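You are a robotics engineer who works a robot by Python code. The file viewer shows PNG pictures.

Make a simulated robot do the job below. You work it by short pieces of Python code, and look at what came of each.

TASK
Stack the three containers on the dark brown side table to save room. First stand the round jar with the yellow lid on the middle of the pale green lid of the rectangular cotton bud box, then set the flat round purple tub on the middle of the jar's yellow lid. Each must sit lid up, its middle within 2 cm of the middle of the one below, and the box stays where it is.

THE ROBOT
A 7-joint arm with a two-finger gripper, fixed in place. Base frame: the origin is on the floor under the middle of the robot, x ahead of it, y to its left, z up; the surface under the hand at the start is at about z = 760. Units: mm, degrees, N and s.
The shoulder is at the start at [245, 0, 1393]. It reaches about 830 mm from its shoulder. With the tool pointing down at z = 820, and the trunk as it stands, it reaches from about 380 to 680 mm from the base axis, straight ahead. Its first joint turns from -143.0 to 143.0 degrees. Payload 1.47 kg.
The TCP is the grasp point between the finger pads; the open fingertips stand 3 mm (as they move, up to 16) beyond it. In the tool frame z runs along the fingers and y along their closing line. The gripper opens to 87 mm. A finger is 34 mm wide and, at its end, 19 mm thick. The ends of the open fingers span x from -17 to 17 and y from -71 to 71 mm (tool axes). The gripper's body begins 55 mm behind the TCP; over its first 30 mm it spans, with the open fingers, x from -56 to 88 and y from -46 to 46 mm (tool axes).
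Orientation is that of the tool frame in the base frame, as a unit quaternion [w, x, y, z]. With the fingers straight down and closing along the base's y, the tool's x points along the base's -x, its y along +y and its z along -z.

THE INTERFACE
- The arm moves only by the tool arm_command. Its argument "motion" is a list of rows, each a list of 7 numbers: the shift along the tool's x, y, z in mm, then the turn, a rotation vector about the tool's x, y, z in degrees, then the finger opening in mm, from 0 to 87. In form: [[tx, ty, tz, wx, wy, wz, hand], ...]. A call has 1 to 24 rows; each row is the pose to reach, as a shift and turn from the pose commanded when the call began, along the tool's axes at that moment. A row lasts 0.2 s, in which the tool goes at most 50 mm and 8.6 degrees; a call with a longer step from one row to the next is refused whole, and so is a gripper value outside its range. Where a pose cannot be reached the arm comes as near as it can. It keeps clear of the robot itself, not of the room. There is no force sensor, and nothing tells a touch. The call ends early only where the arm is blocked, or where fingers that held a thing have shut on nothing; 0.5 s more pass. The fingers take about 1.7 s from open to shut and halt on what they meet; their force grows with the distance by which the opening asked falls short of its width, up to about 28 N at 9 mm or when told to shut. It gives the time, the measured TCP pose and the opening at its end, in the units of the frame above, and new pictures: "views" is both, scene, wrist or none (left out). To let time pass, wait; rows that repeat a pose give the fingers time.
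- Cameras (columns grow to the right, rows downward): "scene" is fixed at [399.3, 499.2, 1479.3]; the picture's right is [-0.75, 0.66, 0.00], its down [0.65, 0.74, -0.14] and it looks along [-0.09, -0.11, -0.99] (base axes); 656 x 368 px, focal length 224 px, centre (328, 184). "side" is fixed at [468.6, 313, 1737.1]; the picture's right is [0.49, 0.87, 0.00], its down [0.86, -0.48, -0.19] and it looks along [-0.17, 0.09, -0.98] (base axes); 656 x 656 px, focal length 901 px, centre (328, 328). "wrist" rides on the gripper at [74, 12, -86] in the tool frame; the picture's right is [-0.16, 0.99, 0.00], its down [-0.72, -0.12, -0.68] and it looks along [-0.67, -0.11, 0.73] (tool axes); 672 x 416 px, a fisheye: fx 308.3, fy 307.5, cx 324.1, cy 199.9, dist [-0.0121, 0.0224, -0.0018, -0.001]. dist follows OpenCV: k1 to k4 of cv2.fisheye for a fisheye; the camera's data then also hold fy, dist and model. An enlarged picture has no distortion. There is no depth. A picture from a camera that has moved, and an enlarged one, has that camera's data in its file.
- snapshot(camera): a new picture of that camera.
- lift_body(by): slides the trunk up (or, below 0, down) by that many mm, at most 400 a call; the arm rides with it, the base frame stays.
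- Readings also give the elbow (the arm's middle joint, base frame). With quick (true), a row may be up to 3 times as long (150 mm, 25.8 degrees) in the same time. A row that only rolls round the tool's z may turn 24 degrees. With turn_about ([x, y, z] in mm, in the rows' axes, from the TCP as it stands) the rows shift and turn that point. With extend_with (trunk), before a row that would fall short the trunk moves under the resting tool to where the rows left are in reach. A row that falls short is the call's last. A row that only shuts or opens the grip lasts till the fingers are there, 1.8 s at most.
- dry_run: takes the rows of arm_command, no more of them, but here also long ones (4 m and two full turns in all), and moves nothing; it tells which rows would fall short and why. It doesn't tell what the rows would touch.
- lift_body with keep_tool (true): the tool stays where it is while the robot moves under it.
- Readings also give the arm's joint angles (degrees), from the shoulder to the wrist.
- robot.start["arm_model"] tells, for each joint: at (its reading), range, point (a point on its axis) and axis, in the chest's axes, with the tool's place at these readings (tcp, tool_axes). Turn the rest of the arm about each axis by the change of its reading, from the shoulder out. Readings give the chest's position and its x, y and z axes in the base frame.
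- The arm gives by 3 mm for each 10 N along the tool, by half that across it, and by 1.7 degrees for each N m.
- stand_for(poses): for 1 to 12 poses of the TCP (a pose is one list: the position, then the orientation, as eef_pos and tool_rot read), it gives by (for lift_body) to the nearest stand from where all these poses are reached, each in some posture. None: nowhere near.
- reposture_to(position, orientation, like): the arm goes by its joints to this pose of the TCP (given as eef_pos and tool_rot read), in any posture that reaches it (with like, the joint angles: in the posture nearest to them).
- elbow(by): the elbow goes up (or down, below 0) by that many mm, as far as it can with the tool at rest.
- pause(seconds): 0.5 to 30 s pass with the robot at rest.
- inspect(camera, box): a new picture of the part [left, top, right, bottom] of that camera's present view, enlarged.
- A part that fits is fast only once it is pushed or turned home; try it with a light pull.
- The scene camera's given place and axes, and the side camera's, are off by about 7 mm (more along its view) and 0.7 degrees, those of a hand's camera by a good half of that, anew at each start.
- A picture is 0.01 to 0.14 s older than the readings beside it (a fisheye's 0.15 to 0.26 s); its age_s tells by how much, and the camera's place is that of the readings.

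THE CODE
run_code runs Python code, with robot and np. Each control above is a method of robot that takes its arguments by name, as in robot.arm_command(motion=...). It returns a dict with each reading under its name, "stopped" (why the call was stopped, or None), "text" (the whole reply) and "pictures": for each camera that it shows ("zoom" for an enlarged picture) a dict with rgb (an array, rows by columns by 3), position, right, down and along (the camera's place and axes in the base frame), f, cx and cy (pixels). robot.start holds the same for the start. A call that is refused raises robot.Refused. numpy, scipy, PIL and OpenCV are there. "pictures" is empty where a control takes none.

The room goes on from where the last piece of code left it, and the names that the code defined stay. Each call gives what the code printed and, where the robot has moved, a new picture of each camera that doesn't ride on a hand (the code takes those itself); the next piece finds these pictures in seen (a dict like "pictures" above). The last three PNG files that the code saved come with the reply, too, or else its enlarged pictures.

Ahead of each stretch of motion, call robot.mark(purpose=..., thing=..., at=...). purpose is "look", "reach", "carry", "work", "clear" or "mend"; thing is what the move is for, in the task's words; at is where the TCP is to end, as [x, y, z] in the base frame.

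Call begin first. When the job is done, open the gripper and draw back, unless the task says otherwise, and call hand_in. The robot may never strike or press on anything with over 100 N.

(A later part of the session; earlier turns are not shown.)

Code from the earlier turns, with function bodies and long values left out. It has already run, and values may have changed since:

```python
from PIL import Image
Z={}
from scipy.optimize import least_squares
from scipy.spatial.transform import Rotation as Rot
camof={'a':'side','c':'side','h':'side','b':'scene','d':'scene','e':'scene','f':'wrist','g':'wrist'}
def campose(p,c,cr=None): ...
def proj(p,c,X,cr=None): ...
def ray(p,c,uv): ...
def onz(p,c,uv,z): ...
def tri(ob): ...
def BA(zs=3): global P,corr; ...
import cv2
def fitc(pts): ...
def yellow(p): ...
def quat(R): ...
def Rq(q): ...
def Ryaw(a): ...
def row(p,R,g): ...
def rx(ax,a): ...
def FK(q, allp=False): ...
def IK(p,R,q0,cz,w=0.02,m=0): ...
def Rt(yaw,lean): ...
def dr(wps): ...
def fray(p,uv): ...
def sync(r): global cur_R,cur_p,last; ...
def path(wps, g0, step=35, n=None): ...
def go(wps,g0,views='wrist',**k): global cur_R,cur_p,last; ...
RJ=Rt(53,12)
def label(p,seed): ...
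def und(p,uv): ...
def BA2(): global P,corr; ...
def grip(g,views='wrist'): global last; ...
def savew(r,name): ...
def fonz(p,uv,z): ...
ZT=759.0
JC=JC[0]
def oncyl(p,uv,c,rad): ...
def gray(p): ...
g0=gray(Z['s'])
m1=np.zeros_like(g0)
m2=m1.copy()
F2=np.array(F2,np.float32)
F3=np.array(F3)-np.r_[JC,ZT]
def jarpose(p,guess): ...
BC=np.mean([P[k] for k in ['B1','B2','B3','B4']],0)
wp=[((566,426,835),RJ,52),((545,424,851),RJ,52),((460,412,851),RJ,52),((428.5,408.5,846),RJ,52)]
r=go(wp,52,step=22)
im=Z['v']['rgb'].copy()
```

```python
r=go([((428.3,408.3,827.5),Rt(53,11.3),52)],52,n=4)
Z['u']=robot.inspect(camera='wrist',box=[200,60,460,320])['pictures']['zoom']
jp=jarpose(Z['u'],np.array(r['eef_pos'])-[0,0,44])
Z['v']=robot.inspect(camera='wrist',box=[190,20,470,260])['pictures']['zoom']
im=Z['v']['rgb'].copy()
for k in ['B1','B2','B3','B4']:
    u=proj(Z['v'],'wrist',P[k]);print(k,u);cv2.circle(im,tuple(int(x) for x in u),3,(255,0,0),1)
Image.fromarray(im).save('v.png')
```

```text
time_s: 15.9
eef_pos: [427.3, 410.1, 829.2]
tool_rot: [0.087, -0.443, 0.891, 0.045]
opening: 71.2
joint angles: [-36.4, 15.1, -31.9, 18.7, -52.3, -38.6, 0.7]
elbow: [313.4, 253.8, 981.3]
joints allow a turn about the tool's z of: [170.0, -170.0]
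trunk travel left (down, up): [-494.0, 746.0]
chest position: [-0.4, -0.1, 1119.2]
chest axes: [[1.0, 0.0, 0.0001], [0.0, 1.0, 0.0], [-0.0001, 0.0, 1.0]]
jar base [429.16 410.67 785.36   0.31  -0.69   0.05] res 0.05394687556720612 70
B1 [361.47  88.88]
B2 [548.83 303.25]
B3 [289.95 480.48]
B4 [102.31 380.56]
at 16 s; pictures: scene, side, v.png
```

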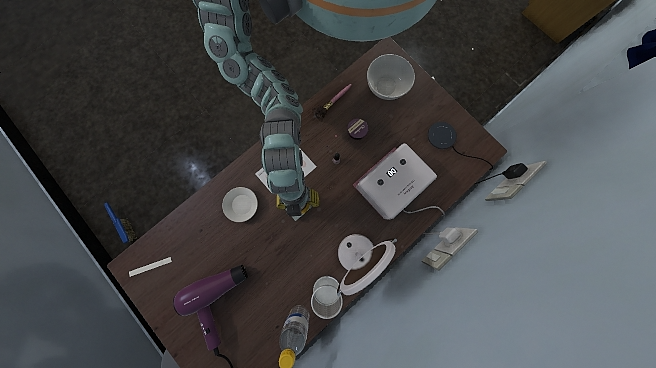

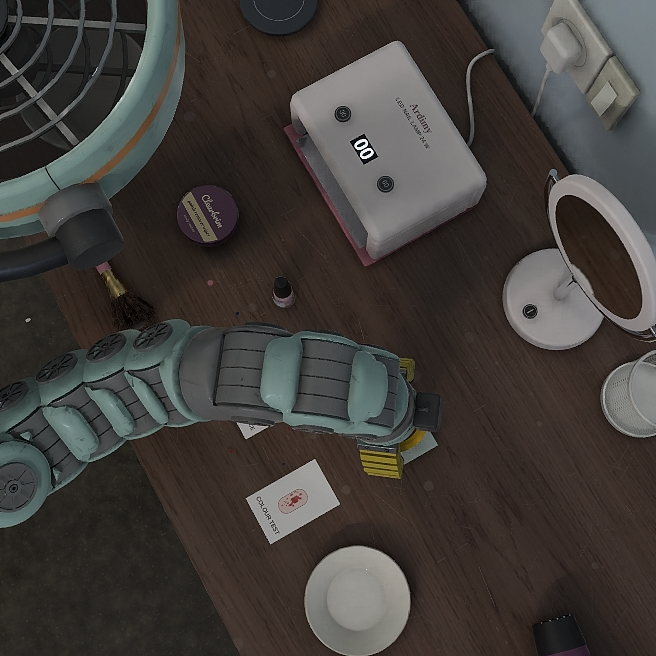

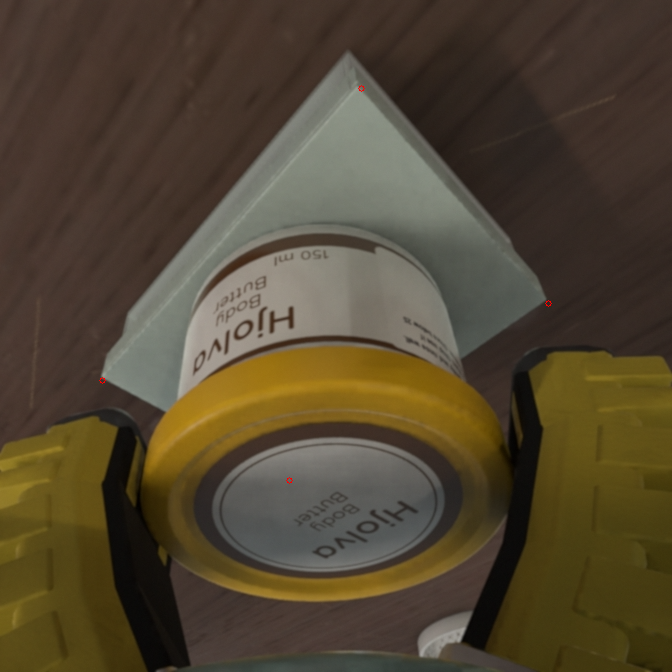

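```python
robot.mark(purpose='clear',thing='round jar with the yellow lid',at=[428,409,950])
r=grip(87)
Z['u']=robot.inspect(camera='wrist',box=[200,60,460,320])['pictures']['zoom']
jp=jarpose(Z['u'],np.array(r['eef_pos'])-[0,0,44])
TC=fitc([onz(Z['c'],'side',u,782.5) for u in [(71,205),(195,83),(319,200),(195,321),(108,116),(283,287),(282,117),(107,289)]]);print(TC);TC=TC[0]
for H in [60,90,120,150]:
  for l in [0,-5]:
    w=[(280,385,890,65,4),(TC[0]+5,TC[1]+3,840,80,l),(*TC,778,80,l),(TC[0]+4,TC[1]+6,830,80,l),(190,375,875,80,l),(380,405,880,80,l),(429.5,410.5,870,80,l),(429.5,410.5,855,80,l),(429.5,410.5,940,80,l)]
    t=robot.dry_run(motion=[row((x,y,z-H),Rt(a,ll),87) for x,y,z,a,ll in w])['text'];print(H,l,t[:150])
```

```text
time_s: 17.4
eef_pos: [426.7, 408.5, 828.2]
tool_rot: [0.087, -0.442, 0.891, 0.047]
opening: 87.1
joint angles: [-36.6, 14.9, -32.0, 18.9, -52.8, -38.6, 0.4]
elbow: [308.1, 254.9, 982.0]
joints allow a turn about the tool's z of: [170.0, -170.0]
trunk travel left (down, up): [-494.0, 746.0]
chest position: [-0.6, -0.1, 1119.1]
chest axes: [[1.0, 0.0, -0.0001], [0.0, 1.0, 0.0], [0.0001, 0.0, 1.0]]
jar base [429.42 409.42 786.1   -0.08  -0.08  -0.04] res 0.10763438344056908 70
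(array([129.66, 351.09]), np.float64(67.63458570586454))
60 0 would fall short: row 1, 2, 5, 6, 7 (row 1: joint 3, 6 at its end (1 is at the shoulder); short by 85.0 mm and 8.0 degrees; another posture of the arm
60 -5 would fall short: row 1, 2, 4, 5, 6, 7, 8, 9 (row 1: joint 3, 6 at its end (1 is at the shoulder); short by 85.0 mm and 8.0 degrees; another posture o
90 0 would fall short: row 5, 6 (row 5: joint 3, 6 at its end (1 is at the shoulder); short by 12.0 mm and 0.0 degrees; another posture of the arm reaches 
90 -5 would fall short: row 5, 6 (row 5: joint 3, 6 at its end (1 is at the shoulder); short by 44.0 mm and 0.0 degrees; another posture of the arm reaches 
120 0 every row is in reach
120 -5 every row is in reach
150 0 every row is in reach
150 -5 every row is in reach
at 17 s; pictures: scene, side, 124_zoom.png
```

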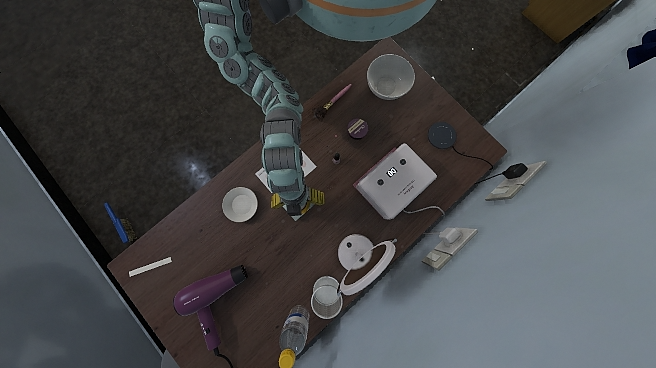

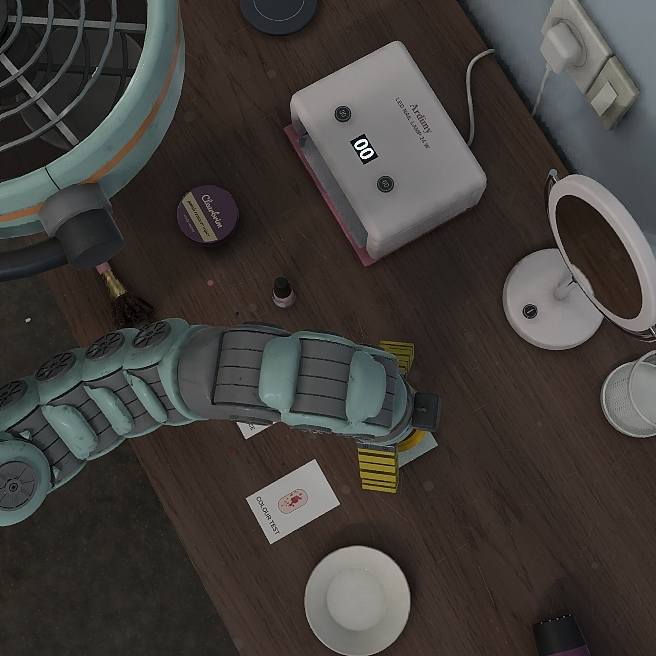

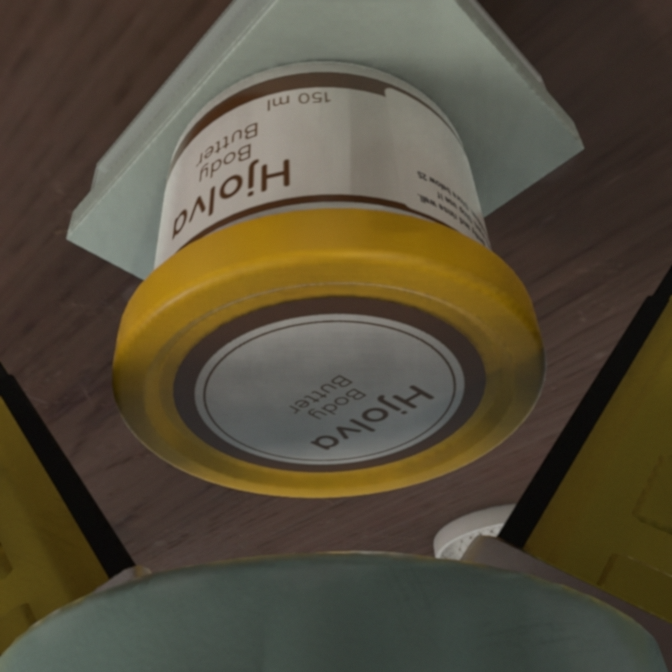

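```python
robot.mark(purpose='clear',thing='round jar with the yellow lid',at=[428,409,963])
r=robot.lift_body(by=135);print(r['text']);sync(r)
Z['x']=robot.inspect(camera='wrist',box=[230,0,420,150])['pictures']['zoom'];camof['x']='wrist'
Image.fromarray(Z['x']['rgb']).save('x.png')
RT=Rt(72,0)
robot.mark(purpose='reach',thing='flat round purple tub',at=[float(TC[0]),float(TC[1]),778])
r=go([((280,385,905),Rt(62,5),87),((160,358,855),Rt(71,0.5),87),((TC[0]+1,TC[1]+.5,820),RT,87)],87,step=32)
if r:
    savew(r,'w5.png')
    Z['y']=robot.inspect(camera='wrist',box=[230,40,420,230])['pictures']['zoom'];camof['y']='wrist'
    im=Z['y']['rgb'].copy()
    for k in ['T1','T2','T3','T4']:
        u=proj(Z['y'],'wrist',P[k]);print(k,u);cv2.circle(im,tuple(int(x) for x in u),3,(255,0,0),1)
    Image.fromarray(im).save('y.png')
```

```text
time_s: 19.6
eef_pos: [427.7, 408.2, 963.4]
tool_rot: [0.087, -0.442, 0.891, 0.047]
opening: 87.1
joint angles: [-36.5, 14.9, -31.9, 18.9, -52.7, -38.6, 0.4]
elbow: [311.6, 249.9, 1115.4]
trunk travel left (down, up): [-629.0, 611.0]
chest position: [0.5, -0.8, 1253.4]
chest axes: [[1.0, 0.0, 0.0001], [0.0, 1.0, 0.0], [-0.0001, 0.0, 1.0]]
time_s: 23.5
eef_pos: [131.0, 352.5, 819.8]
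tool_rot: [-0.001, -0.589, 0.808, -0.003]
opening: 87.1
joint angles: [-75.0, 7.1, -30.2, 18.2, -56.0, -34.2, 17.8]
elbow: [129.5, 189.2, 1037.8]
joints allow a turn about the tool's z of: [150.0, -190.0]
trunk travel left (down, up): [-629.0, 611.0]
chest position: [-0.8, 0.5, 1255.2]
chest axes: [[1.0, 0.0, 0.0001], [0.0, 1.0, 0.0], [-0.0001, 0.0, 1.0]]
T1 [546.6  281.45]
T2 [476.   209.08]
T3 [165.69 450.  ]
T4 [142.98 368.1 ]
at 24 s; pictures: scene, side, x.png, w5.png, y.png
```

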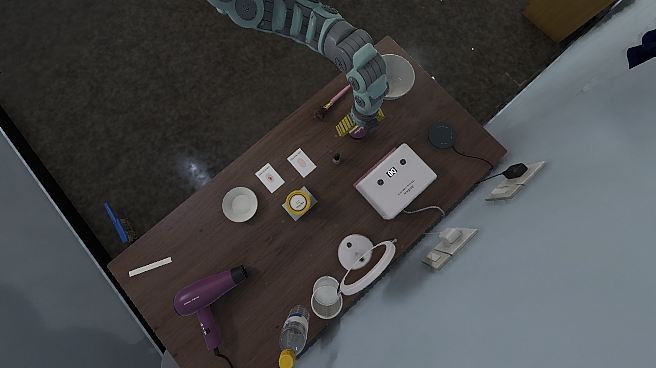

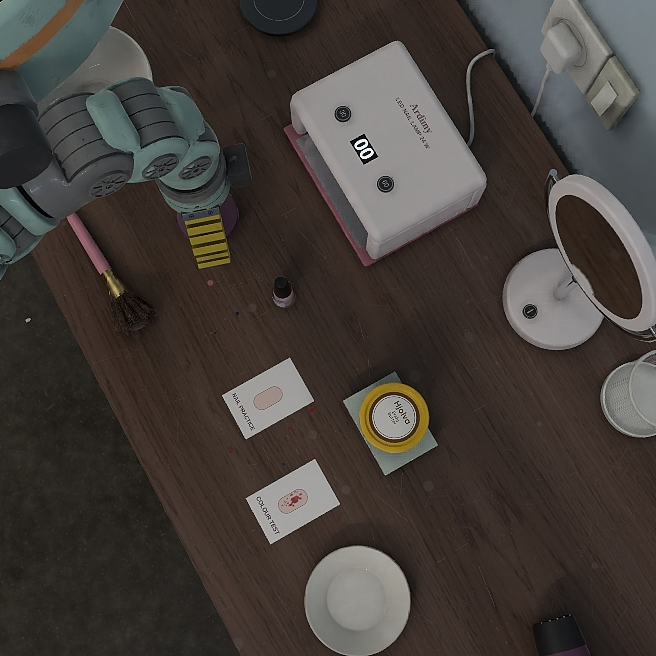

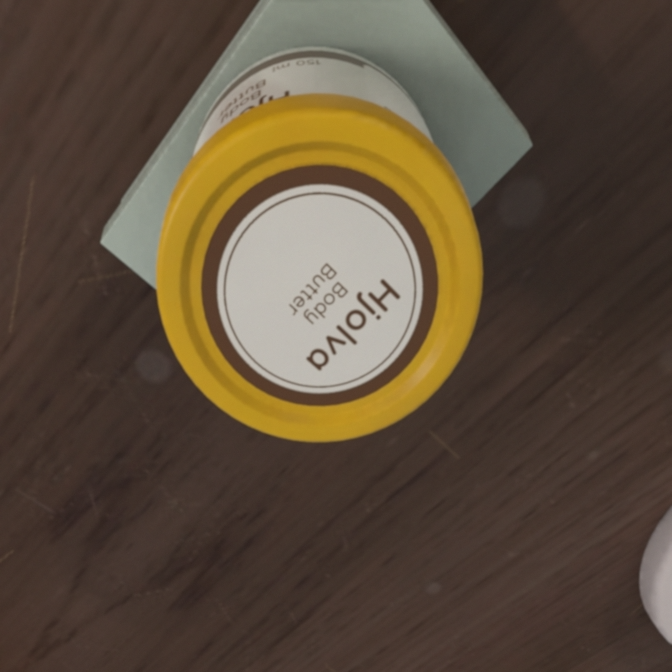

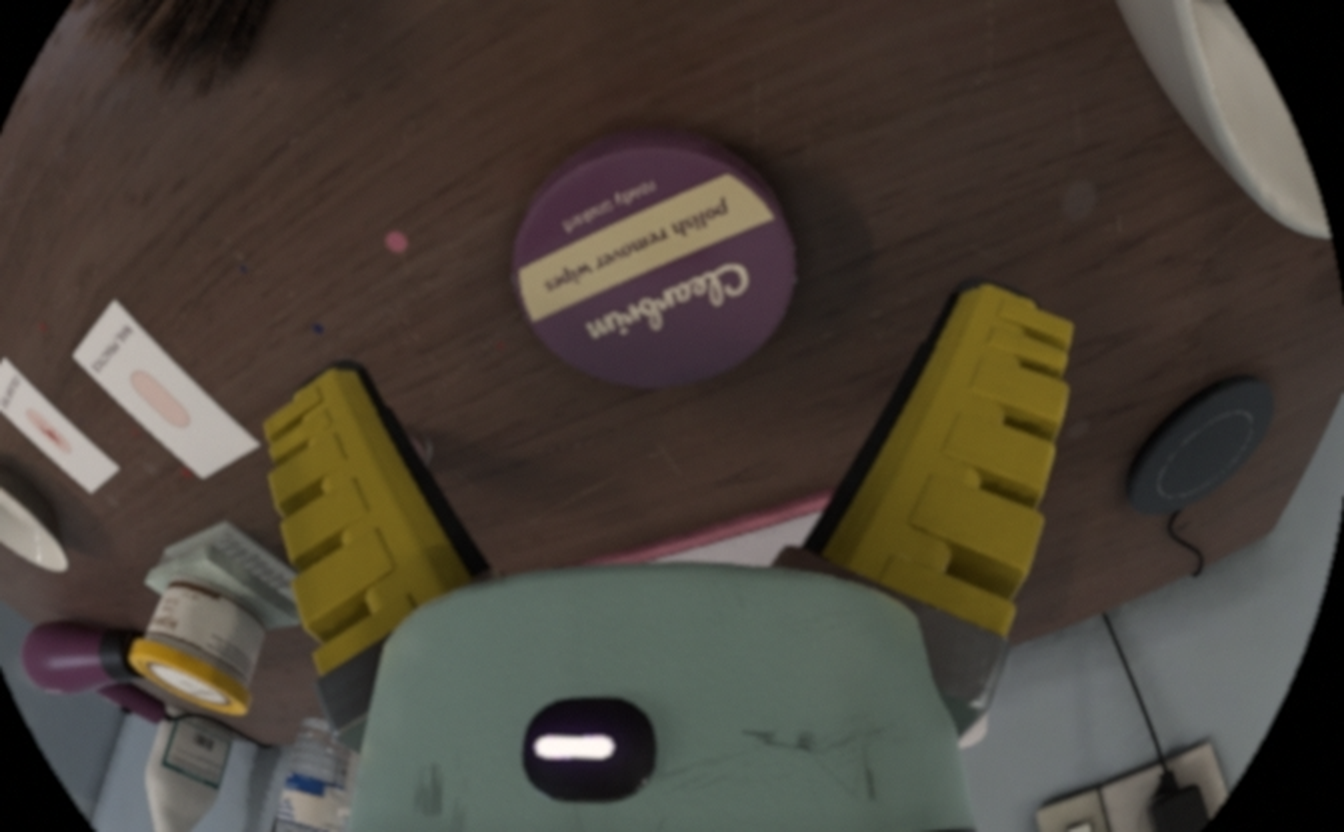

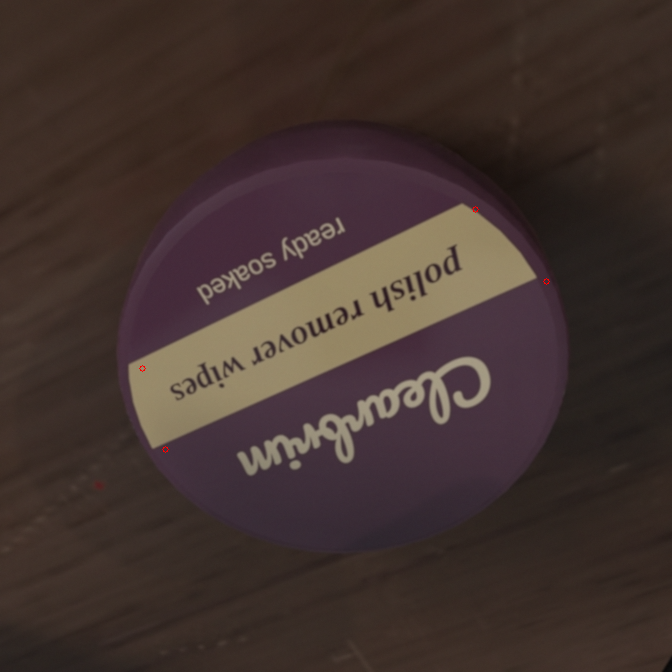

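```python
tu={'T1':(536,278),'T2':(464,204),'T3':(153,448),'T4':(129,365)}
dl=np.mean([onz(Z['y'],'wrist',u,783.7)-P[k] for k,u in tu.items()],0);print(dl)
print(fitc([onz(Z['y'],'wrist',u,782.7) for u in [(117,355),(568,355),(342,553),(342,157),(190,495),(500,490)]]))
TC2=TC+dl[:2];print(TC2)
Z['A']=robot.inspect(camera='side',box=[330,360,455,485])['pictures']['zoom'];camof['A']='side'
Z['B']=robot.inspect(camera='scene',box=[265,180,335,228])['pictures']['zoom'];camof['B']='scene'
for k in 'ABx':
    c=label(Z[k],proj(Z[k],camof[k],[429.4,409.4,836]));print(k,fitc([onz(Z[k],camof[k],u,835.5) for u in c[::4]]))
robot.mark(purpose='reach',thing='flat round purple tub',at=[float(TC2[0]),float(TC2[1]),778.5])
r=go([((TC2[0]-.3,TC2[1]-.5,778.5),RT,87)],87,n=5)
if r and not r['stopped']:
    Z['C']=robot.inspect(camera='wrist',box=[200,60,460,320])['pictures']['zoom'];camof['C']='wrist'
    r=grip(50);savew(robot.snapshot(camera='wrist'),'w6.png')
    Z['E']=robot.inspect(camera='wrist',box=[200,60,460,320])['pictures']['zoom'];camof['E']='wrist'
    Image.fromarray(np.hstack([Z['C']['rgb'],Z['E']['rgb']])).save('ce.png')
```

```text
[ 1.22 -1.52  0.53]
(array([130.68, 349.38]), np.float64(67.09025414650552))
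[130.88 349.56]
A (array([429.22, 411.61]), np.float64(44.1784509855233))
B (array([429.49, 411.63]), np.float64(44.074545273342416))
x (array([429.31, 411.81]), np.float64(44.98513216648162))
time_s: 24.9
eef_pos: [131.4, 348.3, 776.5]
tool_rot: [-0.001, -0.589, 0.808, -0.003]
opening: 87.1
joint angles: [-70.6, 6.8, -28.1, 15.2, -51.3, -31.0, 22.2]
elbow: [145.2, 188.8, 1015.2]
joints allow a turn about the tool's z of: [150.0, -190.0]
trunk travel left (down, up): [-629.0, 611.0]
chest position: [-0.8, 0.5, 1255.2]
chest axes: [[1.0, 0.0, 0.0], [0.0, 1.0, 0.0], [0.0, 0.0, 1.0]]
time_s: 26.5
eef_pos: [131.4, 348.3, 776.5]
tool_rot: [-0.001, -0.589, 0.808, -0.003]
opening: 66.5
joint angles: [-70.6, 6.7, -28.1, 15.3, -51.4, -31.0, 22.1]
elbow: [145.2, 188.8, 1015.2]
joints allow a turn about the tool's z of: [150.0, -190.0]
trunk travel left (down, up): [-629.0, 611.0]
chest position: [-0.8, 0.5, 1255.2]
chest axes: [[1.0, 0.0, 0.0], [0.0, 1.0, 0.0], [0.0, 0.0, 1.0]]
at 27 s; pictures: scene, side, w6.png, ce.png
```

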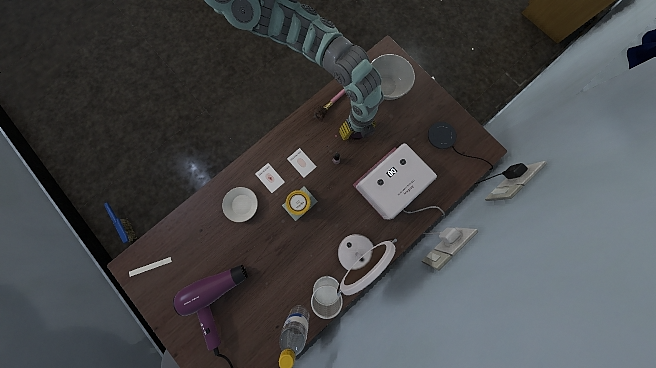

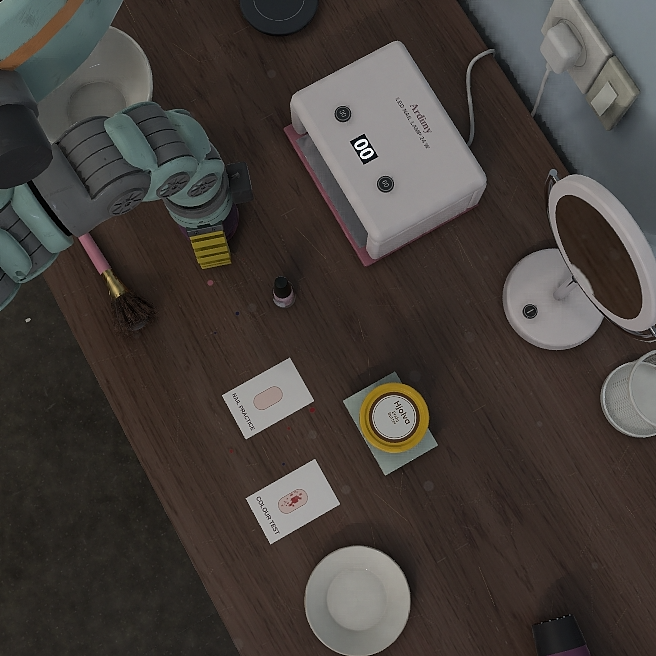

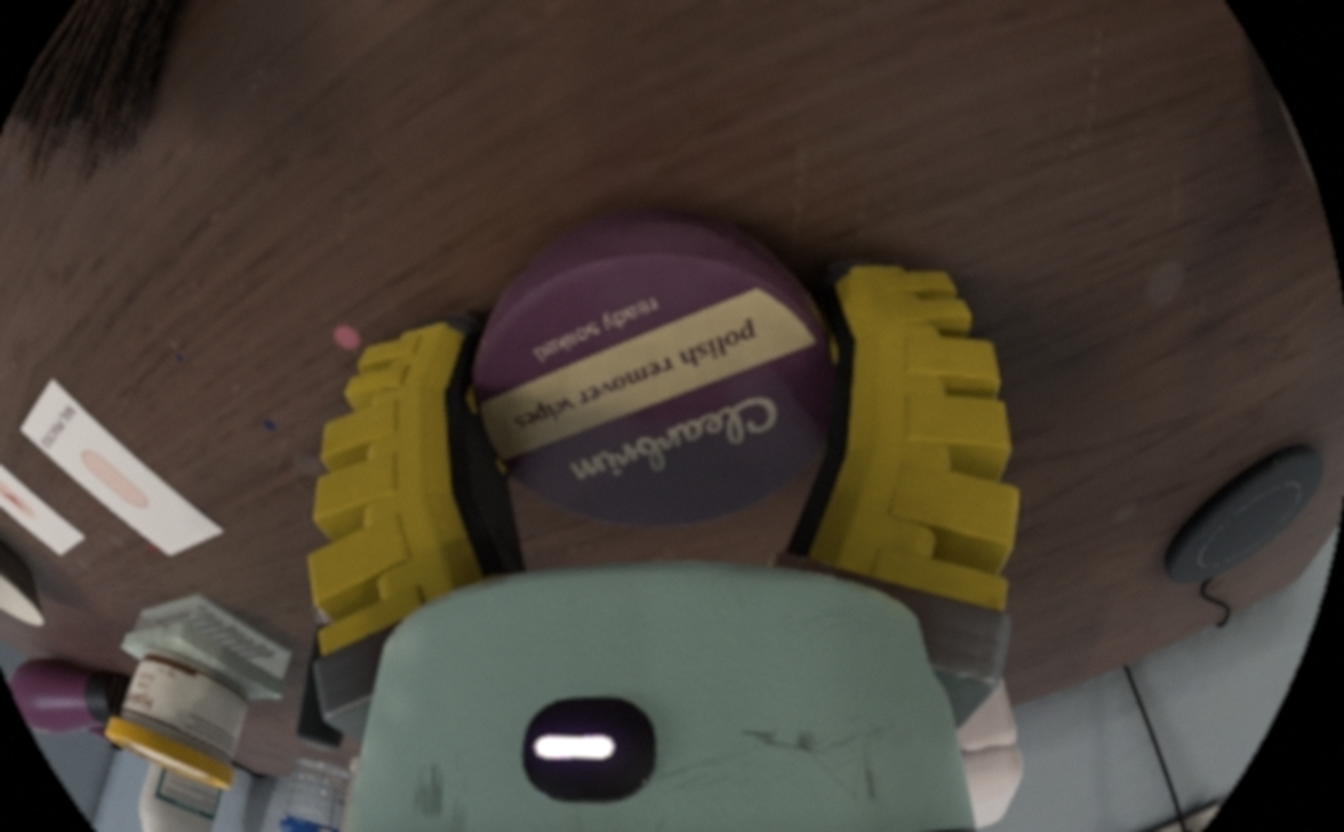

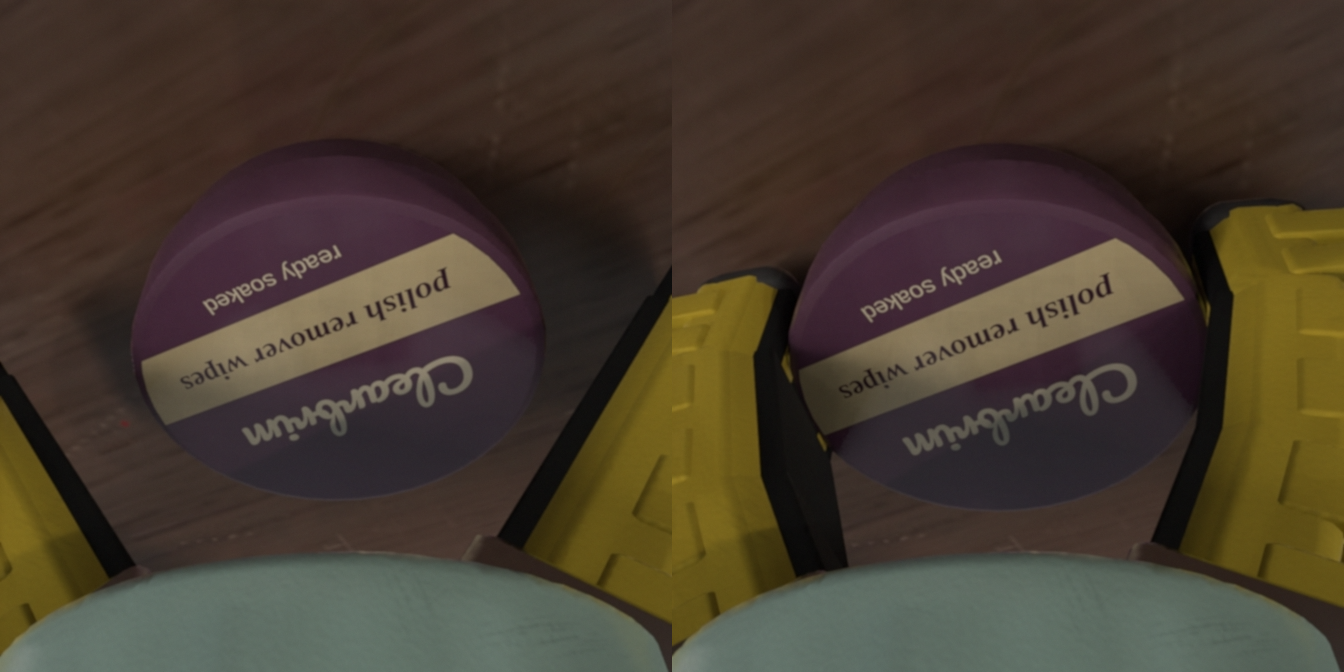

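```python
tuC={'T1':(520,294),'T2':(454,234),'T3':(165,425),'T4':(141,363)}
T3d=np.array([P[k] for k in tuC]);T3d[:,2]=783.2;T3d-=np.r_[TC,ZT]
so=least_squares(lambda x:(proj(Z['C'],'wrist',T3d+x)-np.array(list(tuC.values()))).ravel(),np.r_[TC,ZT]);print(so.x,so.fun);T0=so.x
g0=gray(Z['C']);m2=np.zeros_like(g0);cv2.ellipse(m2,(338,348),(195,135),0,0,360,255,-1)
F2=cv2.goodFeaturesToTrack(g0,70,0.08,8,mask=m2)[:,0]
F3=np.array([onz(Z['C'],'wrist',u,T0[2]+24.2) for u in F2])-T0
def tubpose(p,guess):
    u,st,_=cv2.calcOpticalFlowPyrLK(g0,gray(p),F2,F2+np.float32([-11,8]),winSize=(21,21),maxLevel=2,flags=cv2.OPTFLOW_USE_INITIAL_FLOW)
    ok=st[:,0]>0
    f=lambda x:(proj(p,'wrist',Rot.from_rotvec(np.radians(x[3:])).apply(F3[ok])+x[:3])-u[ok]).ravel()
    so=least_squares(f,least_squares(f,np.r_[guess,0,0,0]).x,loss='cauchy');print('tub base',so.x,'res',np.median(abs(so.fun)),ok.sum());return so.x
tpz=tubpose(Z['E'],T0);off=tpz[:3]-np.array(last['eef_pos']);print('off',off)
JT=np.array([429.3,411.6]);tg=JT-off[:2]
if np.linalg.norm(off[:2])<6 and np.linalg.norm(tpz[3:5])<4:
    robot.mark(purpose='carry',thing='flat round purple tub',at=[float(tg[0]),float(tg[1]),853])
    r=go([((134,352,825),RT,50),((185,368,875),RT,50),((370,402,880),RT,50),((*tg,870),RT,50)],50,step=25)
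    if r:
        savew(r,'w7.png')
        Z['F']=robot.inspect(camera='wrist',box=[200,60,460,320])['pictures']['zoom']
        tpz=tubpose(Z['F'],np.array(r['eef_pos'])+off)
        Z['v']=robot.inspect(camera='wrist',box=[190,20,470,260])['pictures']['zoom']
        im=Z['v']['rgb'].copy()
        for k in ['B1','B2','B3','B4']:
            u=proj(Z['v'],'wrist',P[k]);print(k,u);cv2.circle(im,tuple(int(x) for x in u),3,(255,0,0),1)
        for a in np.radians(np.arange(0,360,10)):
            u=proj(Z['v'],'wrist',np.r_[JT+33*np.array([np.cos(a),np.sin(a)]),837.3]);cv2.circle(im,tuple(int(x) for x in u),1,(0,0,255),-1)
        Image.fromarray(im).save('v.png')
```

```text
[130.09 349.5  759.3 ] [-0.64 -0.31  0.73  0.37 -0.12  0.55 -0.05 -0.6 ]
tub base [131.64 348.49 761.82   0.51  -0.72  -0.08] res 0.05129725808242824 70
off [  0.24   0.19 -14.68]
time_s: 31.2
eef_pos: [426.7, 411.1, 869.8]
tool_rot: [-0.001, -0.589, 0.808, -0.003]
opening: 66.5
joint angles: [-31.3, 19.3, -24.2, 8.2, -23.8, -33.2, -1.4]
elbow: [371.5, 258.4, 1095.5]
joints allow a turn about the tool's z of: [170.0, -180.0]
trunk travel left (down, up): [-629.0, 611.0]
chest position: [-0.9, 0.5, 1254.8]
chest axes: [[1.0, 0.0, -0.0002], [0.0, 1.0, -0.0001], [0.0002, 0.0001, 1.0]]
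tub base [428.22 412.75 854.28   0.55  -0.56  -0.11] res 0.04675645762645786 70
B1 [417.55  99.69]
B2 [490.68 316.64]
B3 [243.38 423.11]
B4 [127.25 264.18]
at 31 s; pictures: scene, side, w7.png, v.png
```

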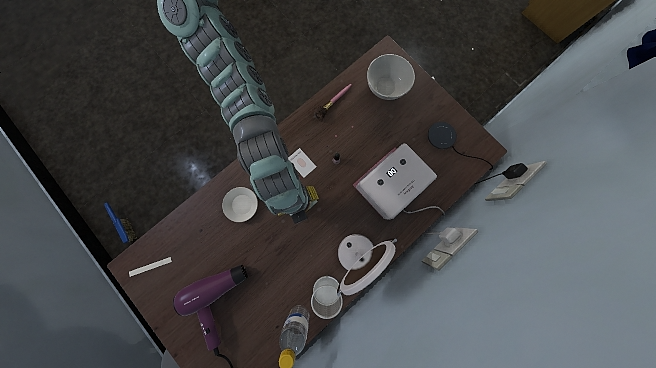

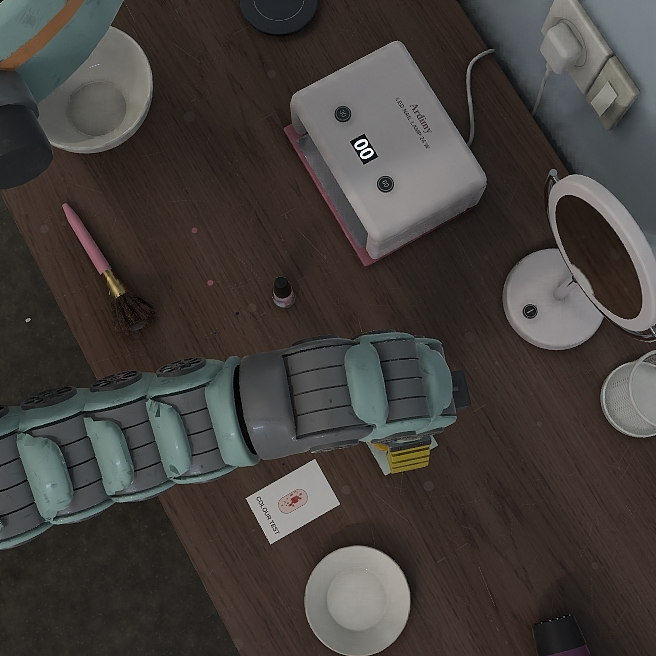

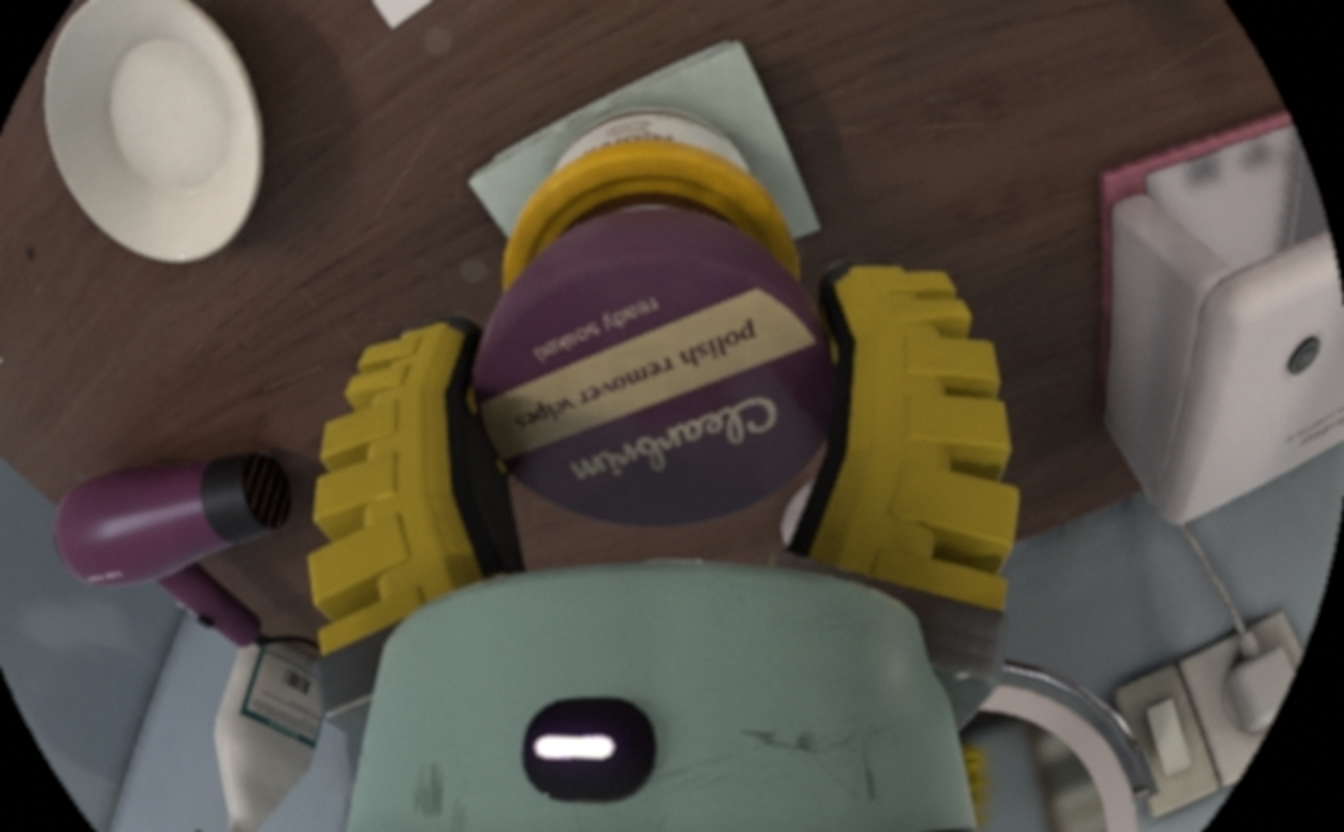

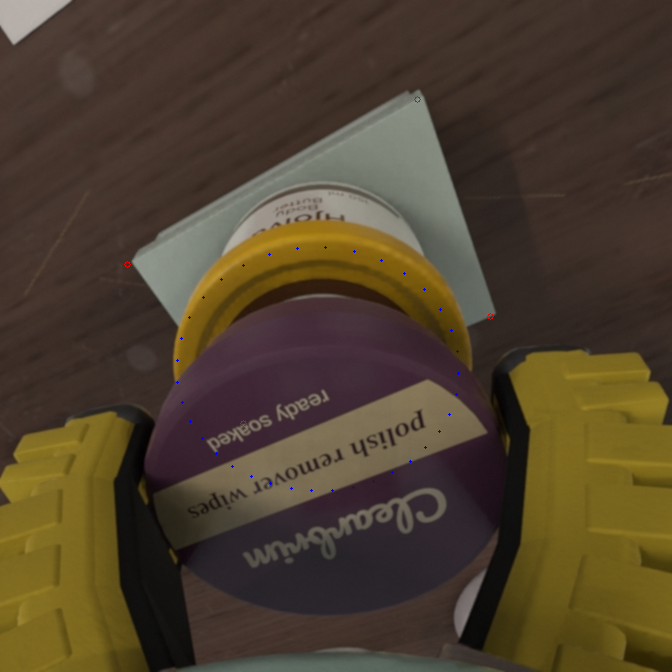

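```python
r=go([((tg[0],tg[1]-1,853),RT,50)],50,n=4)
savew(r,'w8.png')
Z['F']=robot.inspect(camera='wrist',box=[200,60,460,320])['pictures']['zoom']
tpz=tubpose(Z['F'],np.array(r['eef_pos'])+off)
Z['v']=robot.inspect(camera='wrist',box=[190,20,470,260])['pictures']['zoom']
im=Z['v']['rgb'].copy()
for k in ['B1','B2','B3','B4']:
    u=proj(Z['v'],'wrist',P[k]);print(k,u);cv2.circle(im,tuple(int(x) for x in u),3,(255,0,0),1)
for a in np.radians(np.arange(0,360,10)):
    u=proj(Z['v'],'wrist',np.r_[JT+33*np.array([np.cos(a),np.sin(a)]),837.3]);cv2.circle(im,tuple(int(x) for x in u),1,(0,0,255),-1)
Image.fromarray(im).save('v.png')
for e in [(429,410,980),(350,425,980),(520,330,985)]:
    print(e,robot.dry_run(motion=path([((tg[0],tg[1]-1,905),RT,87),(e,RT,87)],87))['text'])
```

```text
time_s: 32.3
eef_pos: [427.5, 411.0, 854.6]
tool_rot: [-0.001, -0.589, 0.808, -0.001]
opening: 66.5
joint angles: [-32.0, 19.4, -23.0, 7.2, -22.4, -31.8, -0.9]
elbow: [377.1, 260.9, 1088.7]
joints allow a turn about the tool's z of: [170.0, -180.0]
trunk travel left (down, up): [-629.0, 611.0]
chest position: [-0.7, 0.6, 1254.9]
chest axes: [[1.0, 0.0, 0.0001], [0.0, 1.0, 0.0002], [-0.0001, -0.0002, 1.0]]
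tub base [428.29 410.89 837.92   0.49  -0.44  -0.01] res 0.04208509570045749 70
B1 [429.3  122.71]
B2 [504.05 348.3 ]
B3 [241.41 456.21]
B4 [117.39 293.94]
(429, 410, 980) every row is in reach
(350, 425, 980) every row is in reach
(520, 330, 985) would fall short: row 7, 8 (row 7: joint 3, 6 at its end (1 is at the shoulder); short by 31.0 mm and 0.0 degrees; the last pose is in reach with the trunk moved by 50.0 mm; with extend_with the robot looks for a place from which the rows are in reach)
at 32 s; pictures: scene, side, w8.png, v.png
```

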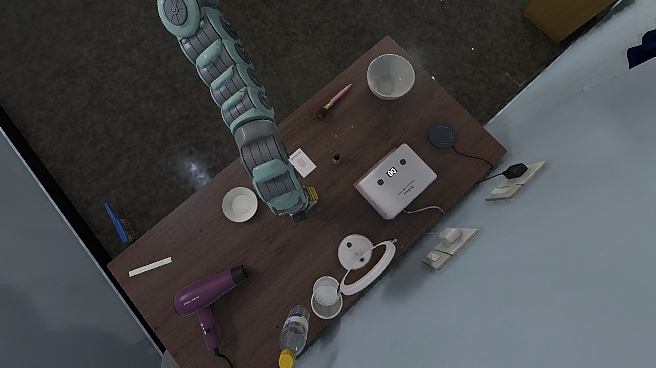

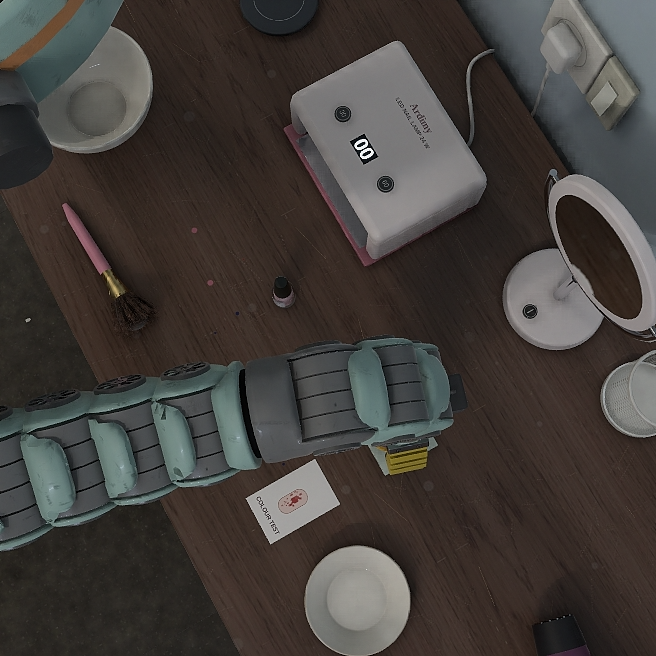

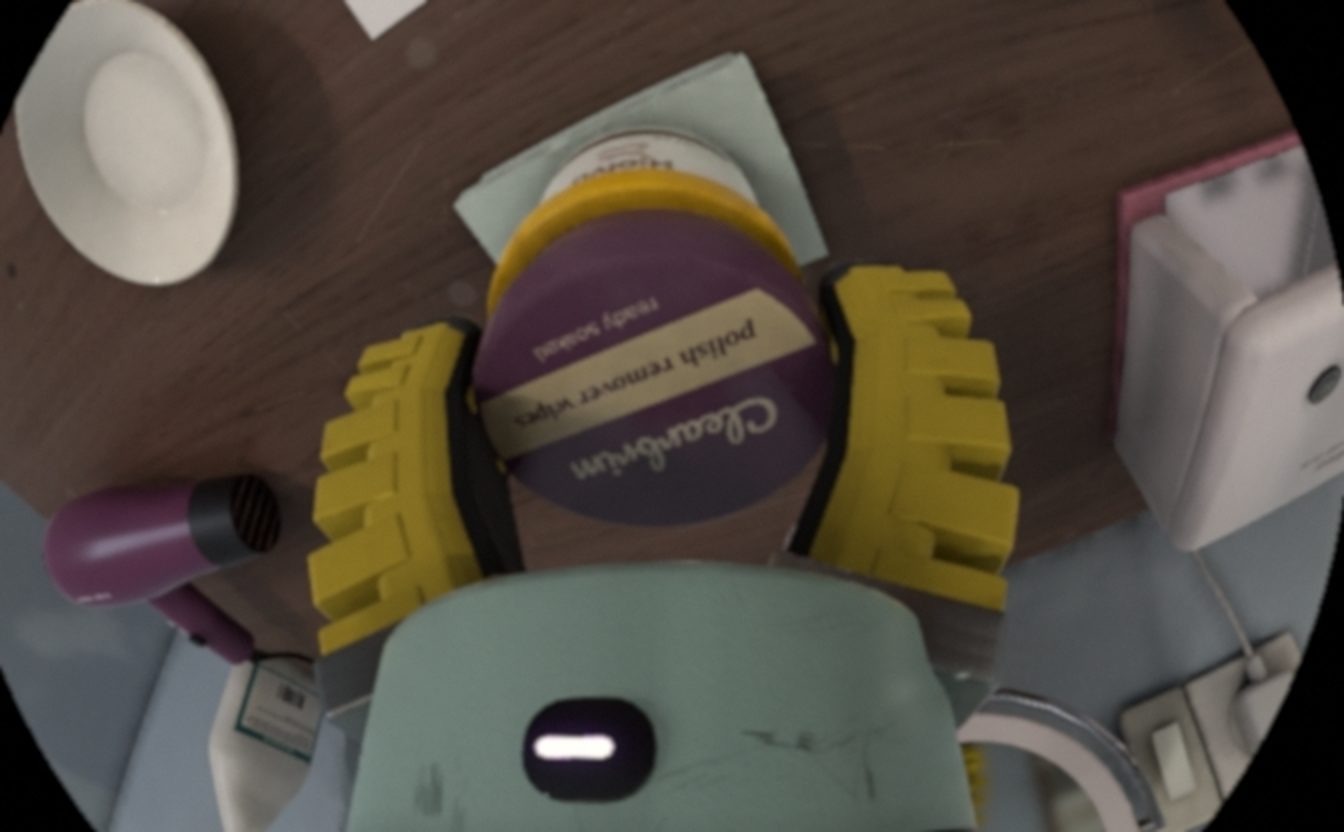

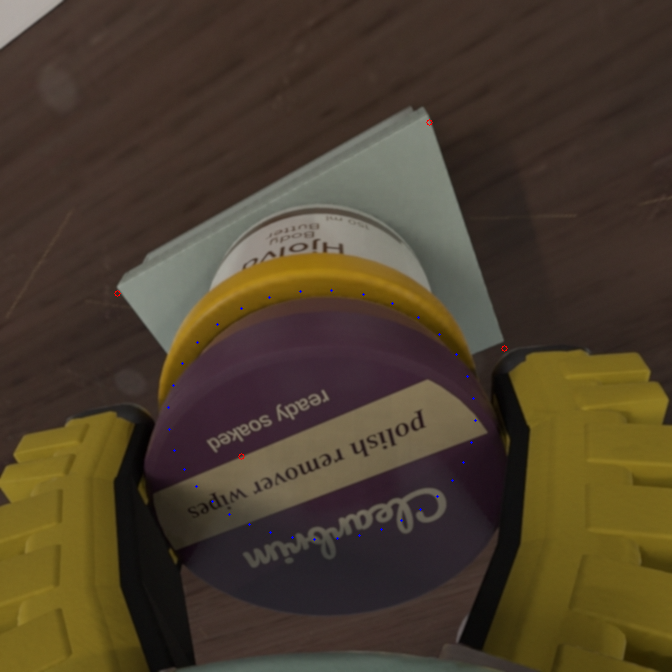

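```python
robot.mark(purpose='clear',thing='flat round purple tub',at=[310,435,980])
r=grip(87)
Z['F']=robot.inspect(camera='wrist',box=[200,60,460,320])['pictures']['zoom']
tpz=tubpose(Z['F'],np.array(r['eef_pos'])+off)
r=go([((tg[0],tg[1]-1,905),RT,87),((395,420,955),RT,87),((310,435,980),RT,87)],87,step=28)
Z['G']=robot.inspect(camera='side',box=[330,360,455,485])['pictures']['zoom'];camof['G']='side'
Z['H']=robot.inspect(camera='scene',box=[265,180,335,228])['pictures']['zoom'];camof['H']='scene'
Image.fromarray(np.hstack([Z['A']['rgb'],Z['G']['rgb']])).save('ag.png')
Image.fromarray(np.hstack([Z['B']['rgb'],Z['H']['rgb']])).save('bh.png')
savew(robot.snapshot(camera='wrist'),'w9.png')
```

```text
time_s: 33.0
eef_pos: [428.8, 410.5, 852.9]
tool_rot: [-0.001, -0.589, 0.808, -0.001]
opening: 87.1
joint angles: [-32.0, 19.4, -22.9, 7.1, -22.2, -31.6, -1.0]
elbow: [377.4, 260.4, 1089.8]
joints allow a turn about the tool's z of: [170.0, -180.0]
trunk travel left (down, up): [-629.0, 611.0]
chest position: [-0.8, 0.5, 1254.7]
chest axes: [[1.0, 0.0, 0.0], [0.0, 1.0, 0.0], [0.0, 0.0, 1.0]]
tub base [428.59 410.69 837.81  -0.07   0.07   0.06] res 0.04557936057125289 70
time_s: 35.7
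eef_pos: [309.8, 433.1, 980.0]
tool_rot: [-0.001, -0.589, 0.808, -0.001]
opening: 87.1
joint angles: [-32.6, 22.9, -35.0, 9.0, -22.6, -38.9, 18.5]
elbow: [310.6, 274.6, 1165.7]
joints allow a turn about the tool's z of: [150.0, -200.0]
trunk travel left (down, up): [-629.0, 611.0]
chest position: [-0.8, 0.5, 1255.7]
chest axes: [[1.0, 0.0, 0.0001], [0.0, 1.0, 0.0001], [-0.0001, -0.0001, 1.0]]
at 36 s; pictures: scene, side, ag.png, bh.png, w9.png
```

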